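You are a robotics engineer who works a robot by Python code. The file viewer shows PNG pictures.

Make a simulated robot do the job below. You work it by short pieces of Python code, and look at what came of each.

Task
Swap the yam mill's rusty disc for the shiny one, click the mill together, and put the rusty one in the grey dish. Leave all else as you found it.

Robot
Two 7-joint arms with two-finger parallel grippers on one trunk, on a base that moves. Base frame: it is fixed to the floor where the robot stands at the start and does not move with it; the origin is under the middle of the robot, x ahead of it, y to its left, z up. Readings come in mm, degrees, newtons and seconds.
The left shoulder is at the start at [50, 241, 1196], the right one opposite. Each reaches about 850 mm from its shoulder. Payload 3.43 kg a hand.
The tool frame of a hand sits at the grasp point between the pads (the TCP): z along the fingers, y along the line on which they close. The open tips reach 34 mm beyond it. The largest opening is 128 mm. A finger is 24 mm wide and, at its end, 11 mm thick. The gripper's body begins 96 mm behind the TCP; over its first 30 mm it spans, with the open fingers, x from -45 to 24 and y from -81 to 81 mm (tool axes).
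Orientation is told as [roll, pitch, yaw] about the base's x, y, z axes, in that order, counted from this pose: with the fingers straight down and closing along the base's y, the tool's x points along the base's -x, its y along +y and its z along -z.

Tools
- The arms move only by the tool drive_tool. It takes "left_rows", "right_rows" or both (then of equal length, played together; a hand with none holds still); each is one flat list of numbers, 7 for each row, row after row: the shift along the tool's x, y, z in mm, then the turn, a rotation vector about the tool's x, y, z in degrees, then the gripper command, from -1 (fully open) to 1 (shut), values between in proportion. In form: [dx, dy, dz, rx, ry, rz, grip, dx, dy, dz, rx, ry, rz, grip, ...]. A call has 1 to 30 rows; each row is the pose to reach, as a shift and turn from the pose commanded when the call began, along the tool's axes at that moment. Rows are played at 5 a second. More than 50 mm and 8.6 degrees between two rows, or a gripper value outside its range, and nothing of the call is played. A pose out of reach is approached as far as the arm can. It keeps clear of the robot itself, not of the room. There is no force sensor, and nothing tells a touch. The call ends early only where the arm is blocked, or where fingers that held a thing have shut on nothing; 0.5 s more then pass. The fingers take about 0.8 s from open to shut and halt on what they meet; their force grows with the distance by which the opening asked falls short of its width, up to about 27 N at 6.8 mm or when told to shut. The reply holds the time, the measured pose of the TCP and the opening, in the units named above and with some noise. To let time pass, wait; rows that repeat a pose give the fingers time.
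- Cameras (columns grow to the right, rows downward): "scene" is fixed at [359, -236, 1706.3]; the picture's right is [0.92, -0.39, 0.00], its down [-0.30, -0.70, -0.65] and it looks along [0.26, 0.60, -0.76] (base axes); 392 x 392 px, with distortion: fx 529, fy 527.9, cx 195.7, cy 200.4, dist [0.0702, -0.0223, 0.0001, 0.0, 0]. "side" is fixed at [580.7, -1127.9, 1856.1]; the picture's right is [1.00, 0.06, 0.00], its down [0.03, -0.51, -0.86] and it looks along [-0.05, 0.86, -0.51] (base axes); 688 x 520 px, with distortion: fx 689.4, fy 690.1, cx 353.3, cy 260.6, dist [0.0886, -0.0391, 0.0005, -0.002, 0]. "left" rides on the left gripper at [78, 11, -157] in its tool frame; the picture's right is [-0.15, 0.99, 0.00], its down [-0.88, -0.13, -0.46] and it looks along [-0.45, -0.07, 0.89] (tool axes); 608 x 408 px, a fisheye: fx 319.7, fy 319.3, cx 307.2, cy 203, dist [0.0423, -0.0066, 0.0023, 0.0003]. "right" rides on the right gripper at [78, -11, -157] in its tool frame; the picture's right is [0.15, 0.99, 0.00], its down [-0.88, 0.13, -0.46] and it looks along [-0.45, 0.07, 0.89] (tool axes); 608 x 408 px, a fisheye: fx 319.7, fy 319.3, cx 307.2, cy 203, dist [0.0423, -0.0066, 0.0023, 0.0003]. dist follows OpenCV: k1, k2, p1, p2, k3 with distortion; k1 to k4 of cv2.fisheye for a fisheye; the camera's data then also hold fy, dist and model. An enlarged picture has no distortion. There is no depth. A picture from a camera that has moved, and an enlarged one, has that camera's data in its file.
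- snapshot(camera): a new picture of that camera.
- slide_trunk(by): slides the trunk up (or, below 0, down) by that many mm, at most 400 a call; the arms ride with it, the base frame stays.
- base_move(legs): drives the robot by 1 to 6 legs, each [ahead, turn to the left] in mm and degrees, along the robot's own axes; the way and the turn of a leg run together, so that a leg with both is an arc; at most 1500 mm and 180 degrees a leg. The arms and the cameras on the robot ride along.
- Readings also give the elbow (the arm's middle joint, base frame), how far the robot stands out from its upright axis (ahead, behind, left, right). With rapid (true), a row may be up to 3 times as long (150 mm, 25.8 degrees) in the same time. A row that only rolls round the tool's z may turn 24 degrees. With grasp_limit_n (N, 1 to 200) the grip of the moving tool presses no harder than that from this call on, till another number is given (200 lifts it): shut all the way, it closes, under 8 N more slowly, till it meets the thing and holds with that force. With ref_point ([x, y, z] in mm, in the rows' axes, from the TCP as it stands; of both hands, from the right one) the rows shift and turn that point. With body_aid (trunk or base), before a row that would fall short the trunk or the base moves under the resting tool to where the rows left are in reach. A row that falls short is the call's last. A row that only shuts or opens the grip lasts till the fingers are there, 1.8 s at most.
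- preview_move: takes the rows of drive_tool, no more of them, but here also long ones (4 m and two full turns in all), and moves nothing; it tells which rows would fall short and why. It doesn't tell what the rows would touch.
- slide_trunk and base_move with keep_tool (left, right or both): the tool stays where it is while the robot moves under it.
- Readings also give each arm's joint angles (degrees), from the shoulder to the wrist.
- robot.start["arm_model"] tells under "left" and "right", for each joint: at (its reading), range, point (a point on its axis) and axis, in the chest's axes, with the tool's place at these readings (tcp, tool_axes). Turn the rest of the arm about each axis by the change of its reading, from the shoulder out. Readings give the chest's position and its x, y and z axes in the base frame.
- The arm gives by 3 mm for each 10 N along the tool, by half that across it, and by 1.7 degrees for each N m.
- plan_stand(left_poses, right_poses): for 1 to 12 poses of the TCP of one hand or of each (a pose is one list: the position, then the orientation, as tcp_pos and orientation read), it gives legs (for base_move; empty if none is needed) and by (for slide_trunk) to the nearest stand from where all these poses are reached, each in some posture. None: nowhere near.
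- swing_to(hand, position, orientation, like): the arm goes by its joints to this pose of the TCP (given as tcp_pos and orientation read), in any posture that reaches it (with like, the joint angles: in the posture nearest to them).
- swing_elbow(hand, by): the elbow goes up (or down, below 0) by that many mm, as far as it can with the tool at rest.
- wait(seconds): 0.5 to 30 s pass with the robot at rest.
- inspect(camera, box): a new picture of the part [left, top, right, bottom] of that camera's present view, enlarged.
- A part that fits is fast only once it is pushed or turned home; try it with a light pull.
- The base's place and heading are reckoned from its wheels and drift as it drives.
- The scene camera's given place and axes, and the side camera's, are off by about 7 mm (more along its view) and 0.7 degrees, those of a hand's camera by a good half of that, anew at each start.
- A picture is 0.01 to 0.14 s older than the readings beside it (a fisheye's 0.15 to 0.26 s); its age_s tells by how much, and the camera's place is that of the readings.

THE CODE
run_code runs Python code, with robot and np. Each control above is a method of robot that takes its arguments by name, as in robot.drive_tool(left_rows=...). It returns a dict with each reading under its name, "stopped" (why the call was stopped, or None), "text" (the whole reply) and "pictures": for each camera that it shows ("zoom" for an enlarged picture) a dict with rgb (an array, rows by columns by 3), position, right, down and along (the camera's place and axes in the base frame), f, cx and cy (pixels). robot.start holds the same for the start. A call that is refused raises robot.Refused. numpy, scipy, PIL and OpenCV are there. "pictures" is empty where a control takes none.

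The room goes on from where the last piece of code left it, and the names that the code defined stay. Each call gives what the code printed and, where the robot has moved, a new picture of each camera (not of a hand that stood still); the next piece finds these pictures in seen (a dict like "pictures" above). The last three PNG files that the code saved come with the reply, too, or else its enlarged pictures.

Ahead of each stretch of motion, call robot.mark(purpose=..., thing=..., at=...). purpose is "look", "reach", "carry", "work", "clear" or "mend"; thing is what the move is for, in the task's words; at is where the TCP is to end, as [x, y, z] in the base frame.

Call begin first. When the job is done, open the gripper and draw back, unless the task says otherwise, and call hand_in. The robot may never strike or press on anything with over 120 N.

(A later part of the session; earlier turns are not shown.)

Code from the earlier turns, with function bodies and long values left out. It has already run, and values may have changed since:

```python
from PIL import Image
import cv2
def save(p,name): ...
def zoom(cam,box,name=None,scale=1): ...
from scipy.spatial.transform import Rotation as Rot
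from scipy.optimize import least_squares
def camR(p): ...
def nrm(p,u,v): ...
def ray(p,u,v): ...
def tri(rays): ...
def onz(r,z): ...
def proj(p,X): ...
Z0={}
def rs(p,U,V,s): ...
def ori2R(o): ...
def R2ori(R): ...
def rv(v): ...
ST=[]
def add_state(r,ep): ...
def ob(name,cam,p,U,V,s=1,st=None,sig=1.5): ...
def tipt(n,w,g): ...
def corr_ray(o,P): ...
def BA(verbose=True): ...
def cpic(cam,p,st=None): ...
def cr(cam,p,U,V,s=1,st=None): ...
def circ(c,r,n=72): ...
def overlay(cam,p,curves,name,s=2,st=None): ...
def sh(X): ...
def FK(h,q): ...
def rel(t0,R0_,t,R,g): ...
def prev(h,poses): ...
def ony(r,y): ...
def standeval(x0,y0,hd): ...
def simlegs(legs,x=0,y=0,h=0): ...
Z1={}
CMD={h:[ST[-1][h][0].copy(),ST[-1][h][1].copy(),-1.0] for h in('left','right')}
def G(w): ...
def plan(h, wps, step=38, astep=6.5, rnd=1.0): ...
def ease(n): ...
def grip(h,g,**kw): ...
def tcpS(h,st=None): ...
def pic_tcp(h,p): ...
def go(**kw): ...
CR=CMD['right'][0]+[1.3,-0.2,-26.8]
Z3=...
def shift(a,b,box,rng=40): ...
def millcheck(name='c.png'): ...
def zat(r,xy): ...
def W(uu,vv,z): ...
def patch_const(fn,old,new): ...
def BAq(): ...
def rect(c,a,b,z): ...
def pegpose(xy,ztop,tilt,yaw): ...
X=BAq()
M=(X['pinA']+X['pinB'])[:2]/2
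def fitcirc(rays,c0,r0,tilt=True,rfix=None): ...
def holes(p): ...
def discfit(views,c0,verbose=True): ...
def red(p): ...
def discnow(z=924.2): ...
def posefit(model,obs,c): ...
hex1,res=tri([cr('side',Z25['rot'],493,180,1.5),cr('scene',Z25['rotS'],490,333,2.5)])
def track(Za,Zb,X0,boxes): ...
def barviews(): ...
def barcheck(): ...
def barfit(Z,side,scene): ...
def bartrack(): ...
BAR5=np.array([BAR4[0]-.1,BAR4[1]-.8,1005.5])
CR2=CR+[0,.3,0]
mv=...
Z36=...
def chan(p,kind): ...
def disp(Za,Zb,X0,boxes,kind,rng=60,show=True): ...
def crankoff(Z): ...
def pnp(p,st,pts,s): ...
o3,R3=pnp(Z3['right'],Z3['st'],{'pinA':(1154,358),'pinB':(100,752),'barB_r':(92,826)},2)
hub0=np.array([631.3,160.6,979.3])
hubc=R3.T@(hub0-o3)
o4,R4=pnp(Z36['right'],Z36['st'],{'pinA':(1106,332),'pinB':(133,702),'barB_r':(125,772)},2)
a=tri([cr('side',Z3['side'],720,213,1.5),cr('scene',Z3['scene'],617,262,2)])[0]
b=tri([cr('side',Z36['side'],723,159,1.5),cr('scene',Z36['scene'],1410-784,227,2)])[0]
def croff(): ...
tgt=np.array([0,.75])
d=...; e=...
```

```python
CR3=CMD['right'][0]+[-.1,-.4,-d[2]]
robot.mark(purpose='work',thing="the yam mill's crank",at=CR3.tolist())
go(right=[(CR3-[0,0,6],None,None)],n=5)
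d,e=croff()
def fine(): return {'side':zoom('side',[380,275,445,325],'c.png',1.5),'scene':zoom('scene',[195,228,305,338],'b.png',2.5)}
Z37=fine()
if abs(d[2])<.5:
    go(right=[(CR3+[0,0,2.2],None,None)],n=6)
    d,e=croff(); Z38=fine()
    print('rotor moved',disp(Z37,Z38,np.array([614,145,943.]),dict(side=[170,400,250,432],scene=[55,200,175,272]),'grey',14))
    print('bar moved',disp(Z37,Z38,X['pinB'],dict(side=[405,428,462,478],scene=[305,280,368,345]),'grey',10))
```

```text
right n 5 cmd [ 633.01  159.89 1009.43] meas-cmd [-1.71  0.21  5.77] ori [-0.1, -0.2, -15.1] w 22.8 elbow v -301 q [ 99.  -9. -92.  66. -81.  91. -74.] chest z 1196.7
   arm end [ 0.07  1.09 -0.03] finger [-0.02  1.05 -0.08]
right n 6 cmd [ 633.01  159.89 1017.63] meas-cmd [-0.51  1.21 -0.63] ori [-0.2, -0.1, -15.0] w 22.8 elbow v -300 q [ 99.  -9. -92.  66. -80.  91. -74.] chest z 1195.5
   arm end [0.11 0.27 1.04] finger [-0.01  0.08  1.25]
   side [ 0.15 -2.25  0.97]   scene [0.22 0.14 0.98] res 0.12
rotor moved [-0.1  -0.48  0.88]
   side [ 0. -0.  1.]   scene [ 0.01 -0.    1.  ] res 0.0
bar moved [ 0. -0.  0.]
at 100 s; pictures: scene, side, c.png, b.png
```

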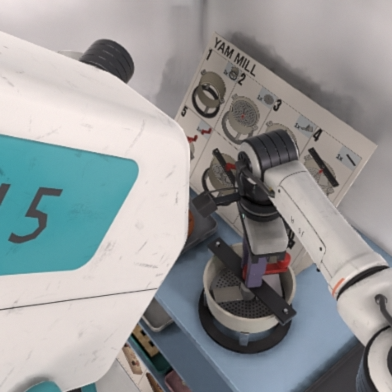

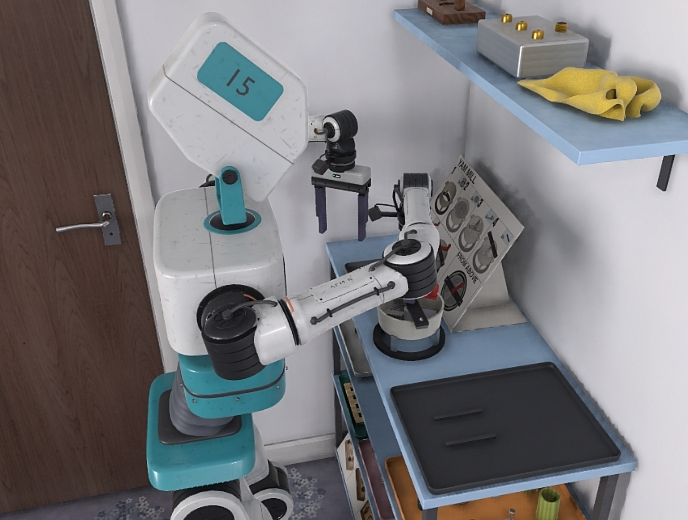

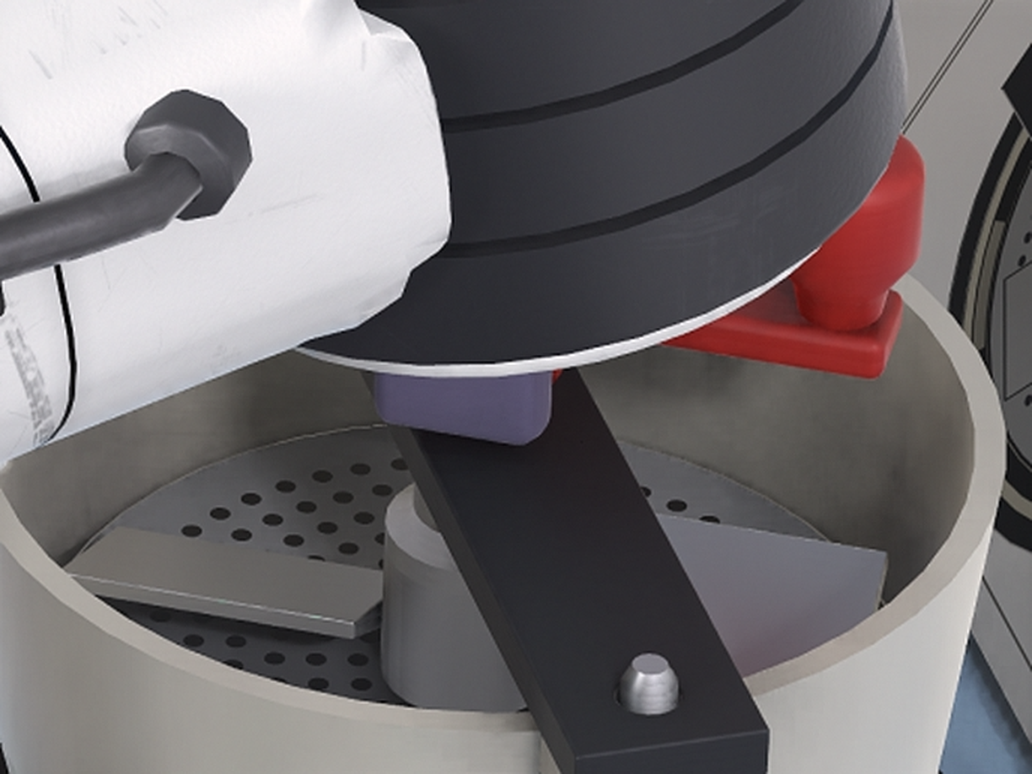

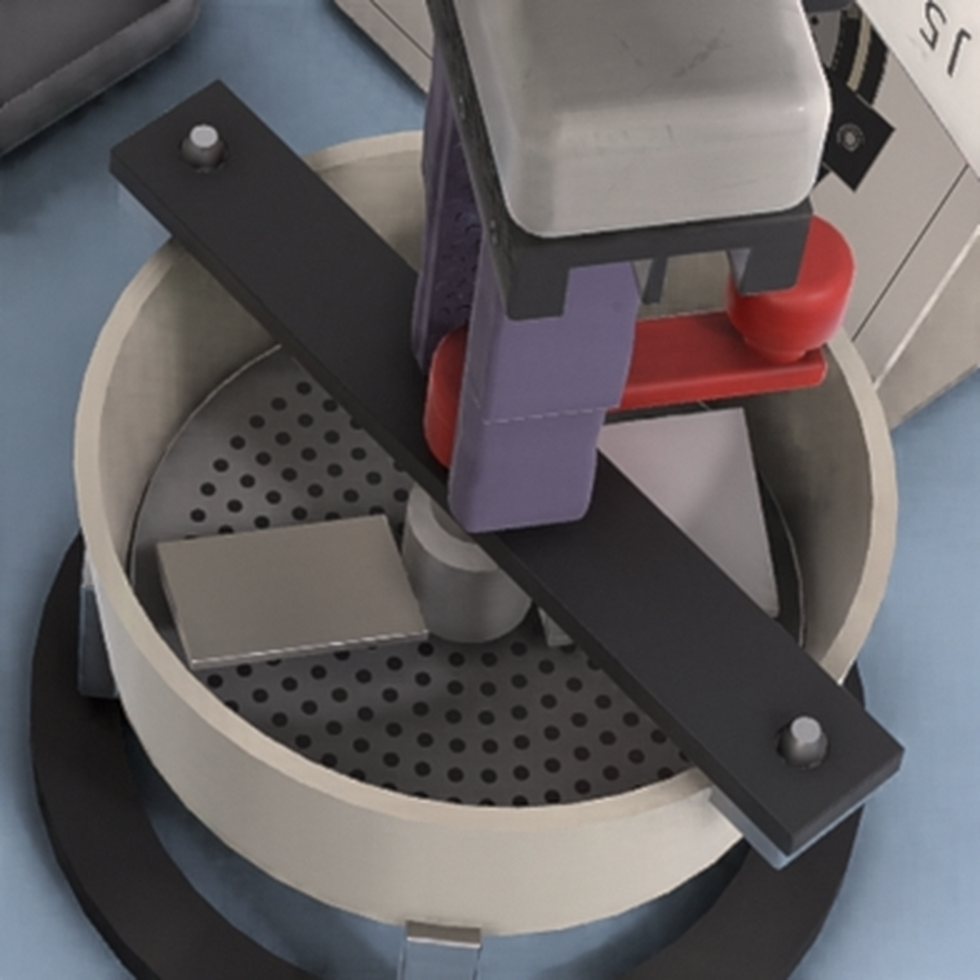

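```python
q=zoom('right',[190,80,450,290])
def edges(p):
    g=cv2.GaussianBlur(cv2.cvtColor(p['rgb'],cv2.COLOR_RGB2GRAY).astype(np.float32),(0,0),.8); m=np.hypot(cv2.Sobel(g,-1,1,0),cv2.Sobel(g,-1,0,1)); r=dict(p); r['rgb']=np.repeat(np.clip(m,0,70).astype(np.uint8)[...,None]*3,3,2); return r
for b in([250,46,275,66],[345,56,368,80],[233,178,256,201],[322,180,345,204]): print(shift(edges(Z3['right']),edges(q),b,5))
Image.fromarray(np.hstack([Z3['right']['rgb'][30:400,200:400],q['rgb'][30:400,200:400]])).resize((1200,1110),Image.LANCZOS).save('a.png')
print('crank moved',disp(Z37,Z38,np.array([686,138,994.]),dict(side=[555,215,606,256],scene=[305,135,336,160]),'red',14))
print('far blade moved',disp(Z37,Z38,X['r5'],dict(side=[565,358,597,385],scene=[275,158,303,182]),'grey',10))
```

```text
[-0.82  0.32  0.96]
[-0.98 -0.34  0.95]
[-0.15 -0.62  0.88]
[-0.84 -0.05  0.85]
   side [ 0.5  -1.75  1.  ]   scene [1.28 0.12 1.  ] res 0.02
crank moved [ 0.02 -0.84  1.04]
   side [-0.1  -1.59  0.98]   scene [0.95 0.28 0.99] res 0.01
far blade moved [-0.11 -0.88  1.06]
at 100 s; pictures: a.png
```

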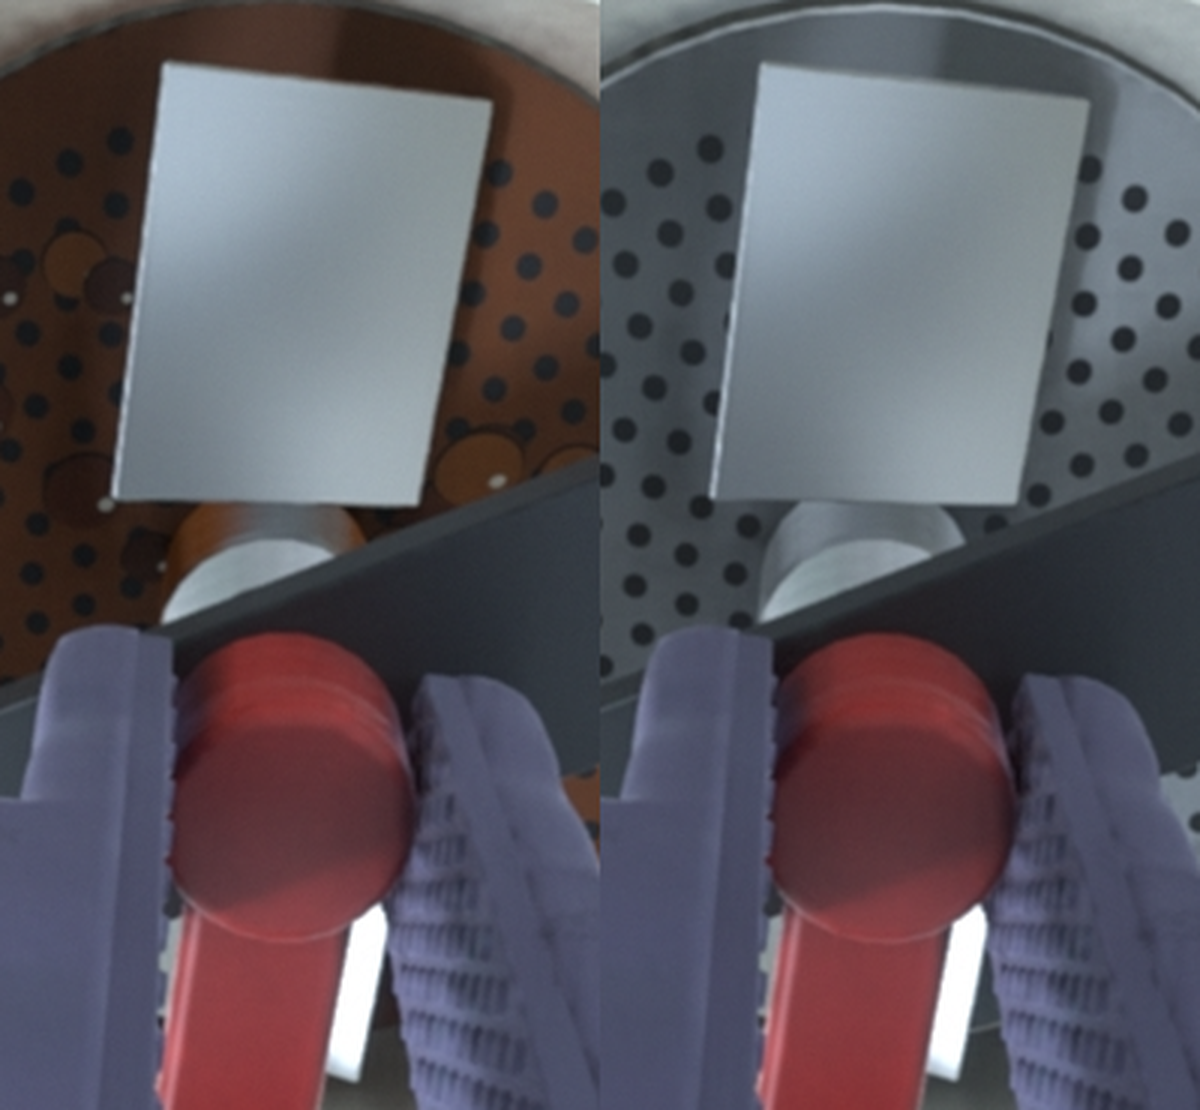

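```python
robot.mark(purpose='clear',thing="the yam mill's crank",at=[590,-170,1100])
go(right=[(CR3+[0,.2,-.3],None,None)],n=2,quiet=True)
grip('right',G(50),quiet=True); print(ST[-1]['right'][2])
if ST[-1]['right'][2]>40:
    go(right=[(CR3+[0,0,68],None,None),([590,-170,1100],None,-1)])
ZE={'side':zoom('side',[375,270,455,330],'a.png',1.6),'scene':zoom('scene',[195,228,305,338],'b.png',2.5)}
Zi={'side':Z0['side'],'scene':Z1['scene']}
print('knob',disp(Zi,ZE,X['knob'],dict(side=[455,105,558,200],scene=[285,80,346,140]),'red',14))
print('hub',disp(Zi,ZE,X['hub'],dict(side=[252,155,350,276],scene=[165,123,228,198]),'red',14))
print('bar B',disp(Zi,ZE,X['barB_r'],dict(side=[440,432,470,474],scene=[335,280,368,315]),'grey',10))
print('bar A',disp(Zi,ZE,X['barA_r'],dict(side=[235,50,265,80],scene=[70,26,105,50]),'grey',10))
print('rotor',disp(Zi,ZE,X['bl5'],dict(side=[505,343,536,370],scene=[275,158,303,182]),'grey',10))
discfit([('scene',ZE['scene']),('side',ZE['side'])],np.array([*M,923.6]))
zoom('left',[20,10,390,300],'c.png',1.7);
```

```text
50.2
right n 12 cmd [ 590. -170. 1100.] meas-cmd [-1.6  1.2  0.1] ori [0.3, -0.2, -14.8] w 127.8 elbow v -604 q [108.  53. -79. 128. -65. 102. -70.] chest z 1195.1
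   side [2.02 0.94 0.99]   scene [ 1.54 -0.07  0.99] res 0.09
knob [ 0.58 -0.27 -0.04]
   side [ 8.35 -8.55  0.02]   scene [1.   0.71 0.99] res 1.48
hub [ 0.81 -1.13  2.51]
   side [-6.9  -8.34  0.62]   scene [-0.17  0.14  1.  ] res 0.13
bar B [-1.85 -1.75  3.88]
   side [ -9. -10.   0.]   scene [ 0.2  -0.29  1.  ] res 0.39
bar A [-2.36 -4.22  6.14]
   side [1.34 0.25 0.99]   scene [0.79 0.06 0.98] res 0.02
rotor [ 0.33 -0.2   0.06]
numpy/_core/fromnumeric.py:3860: RuntimeWarning: Mean of empty slice.
  return _methods._mean(a, axis=axis, dtype=dtype,
numpy/_core/_methods.py:144: RuntimeWarning: invalid value encountered in scalar divide
  ret = ret.dtype.type(ret / rcount)
disc centre [ 361.07 -243.63 1721.07] tilt [ -49.05 -107.59] rings [37.78  6.3 ] n 68 med res 1.552920389936291e-13
at 104 s; pictures: scene, right, side, a.png, b.png, c.png
```

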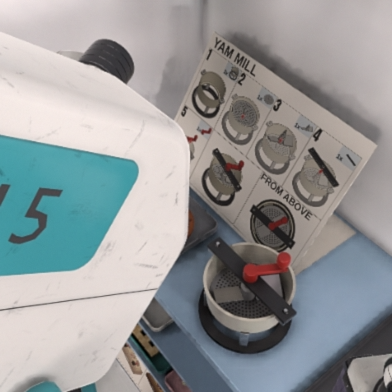

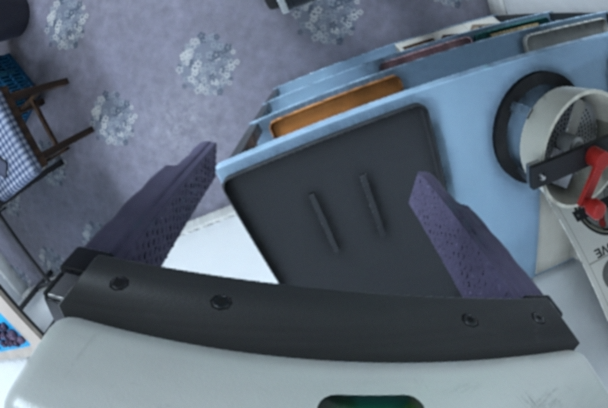

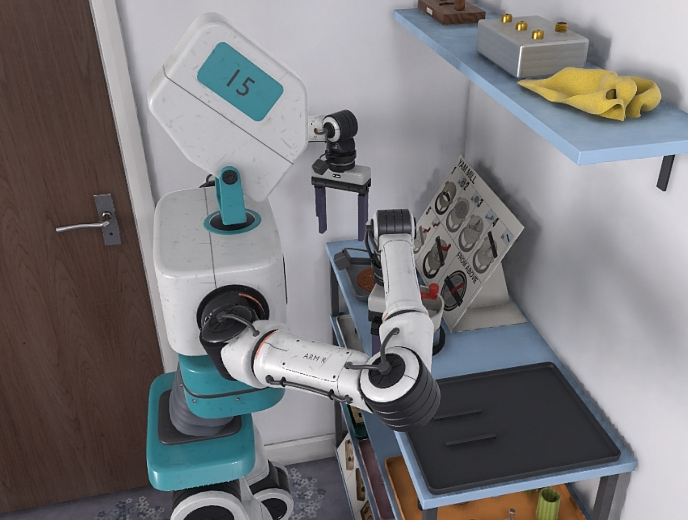

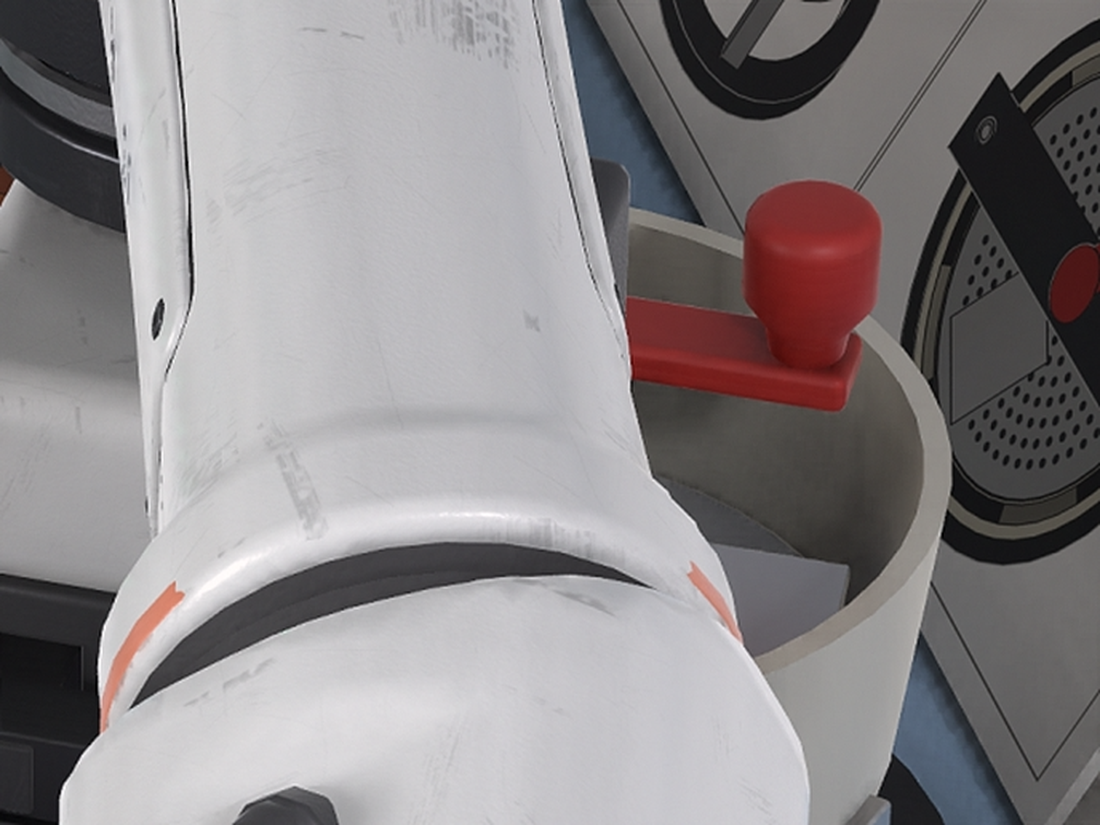

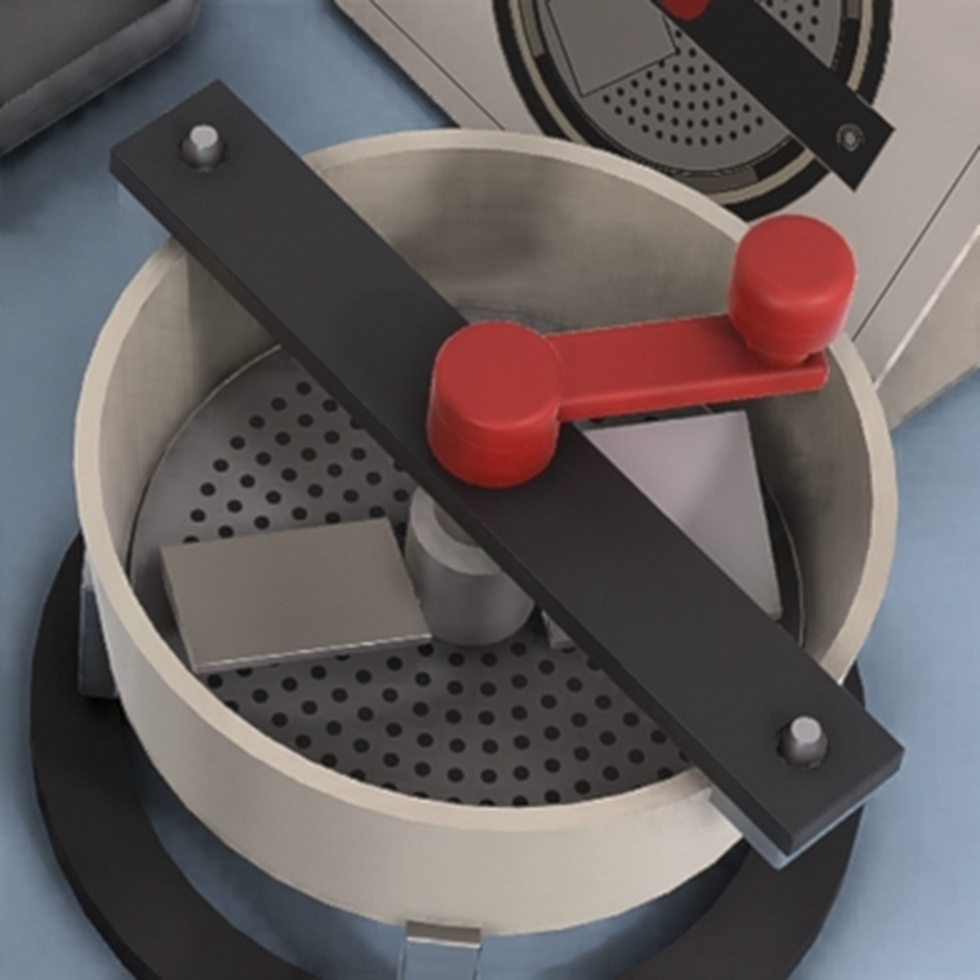

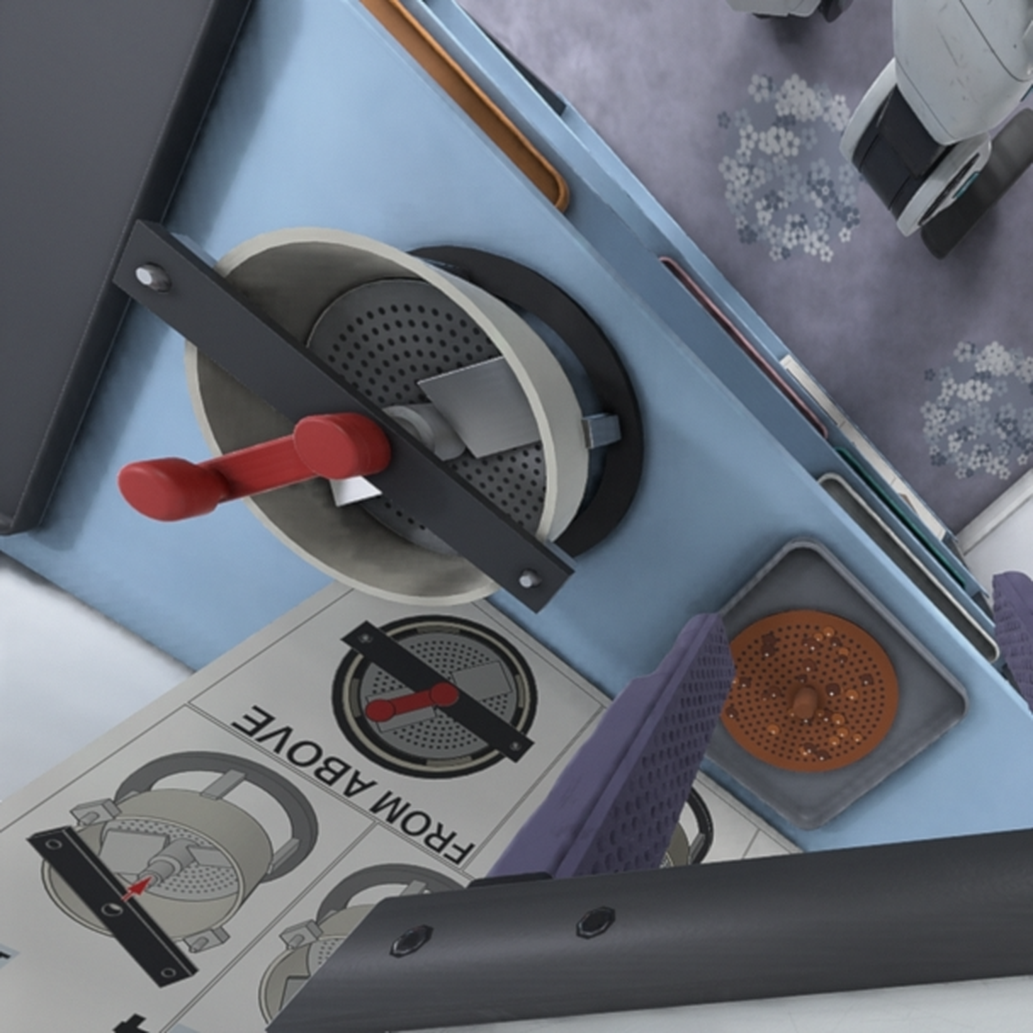

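Request:
hand_in()

```text
Handed in.
```

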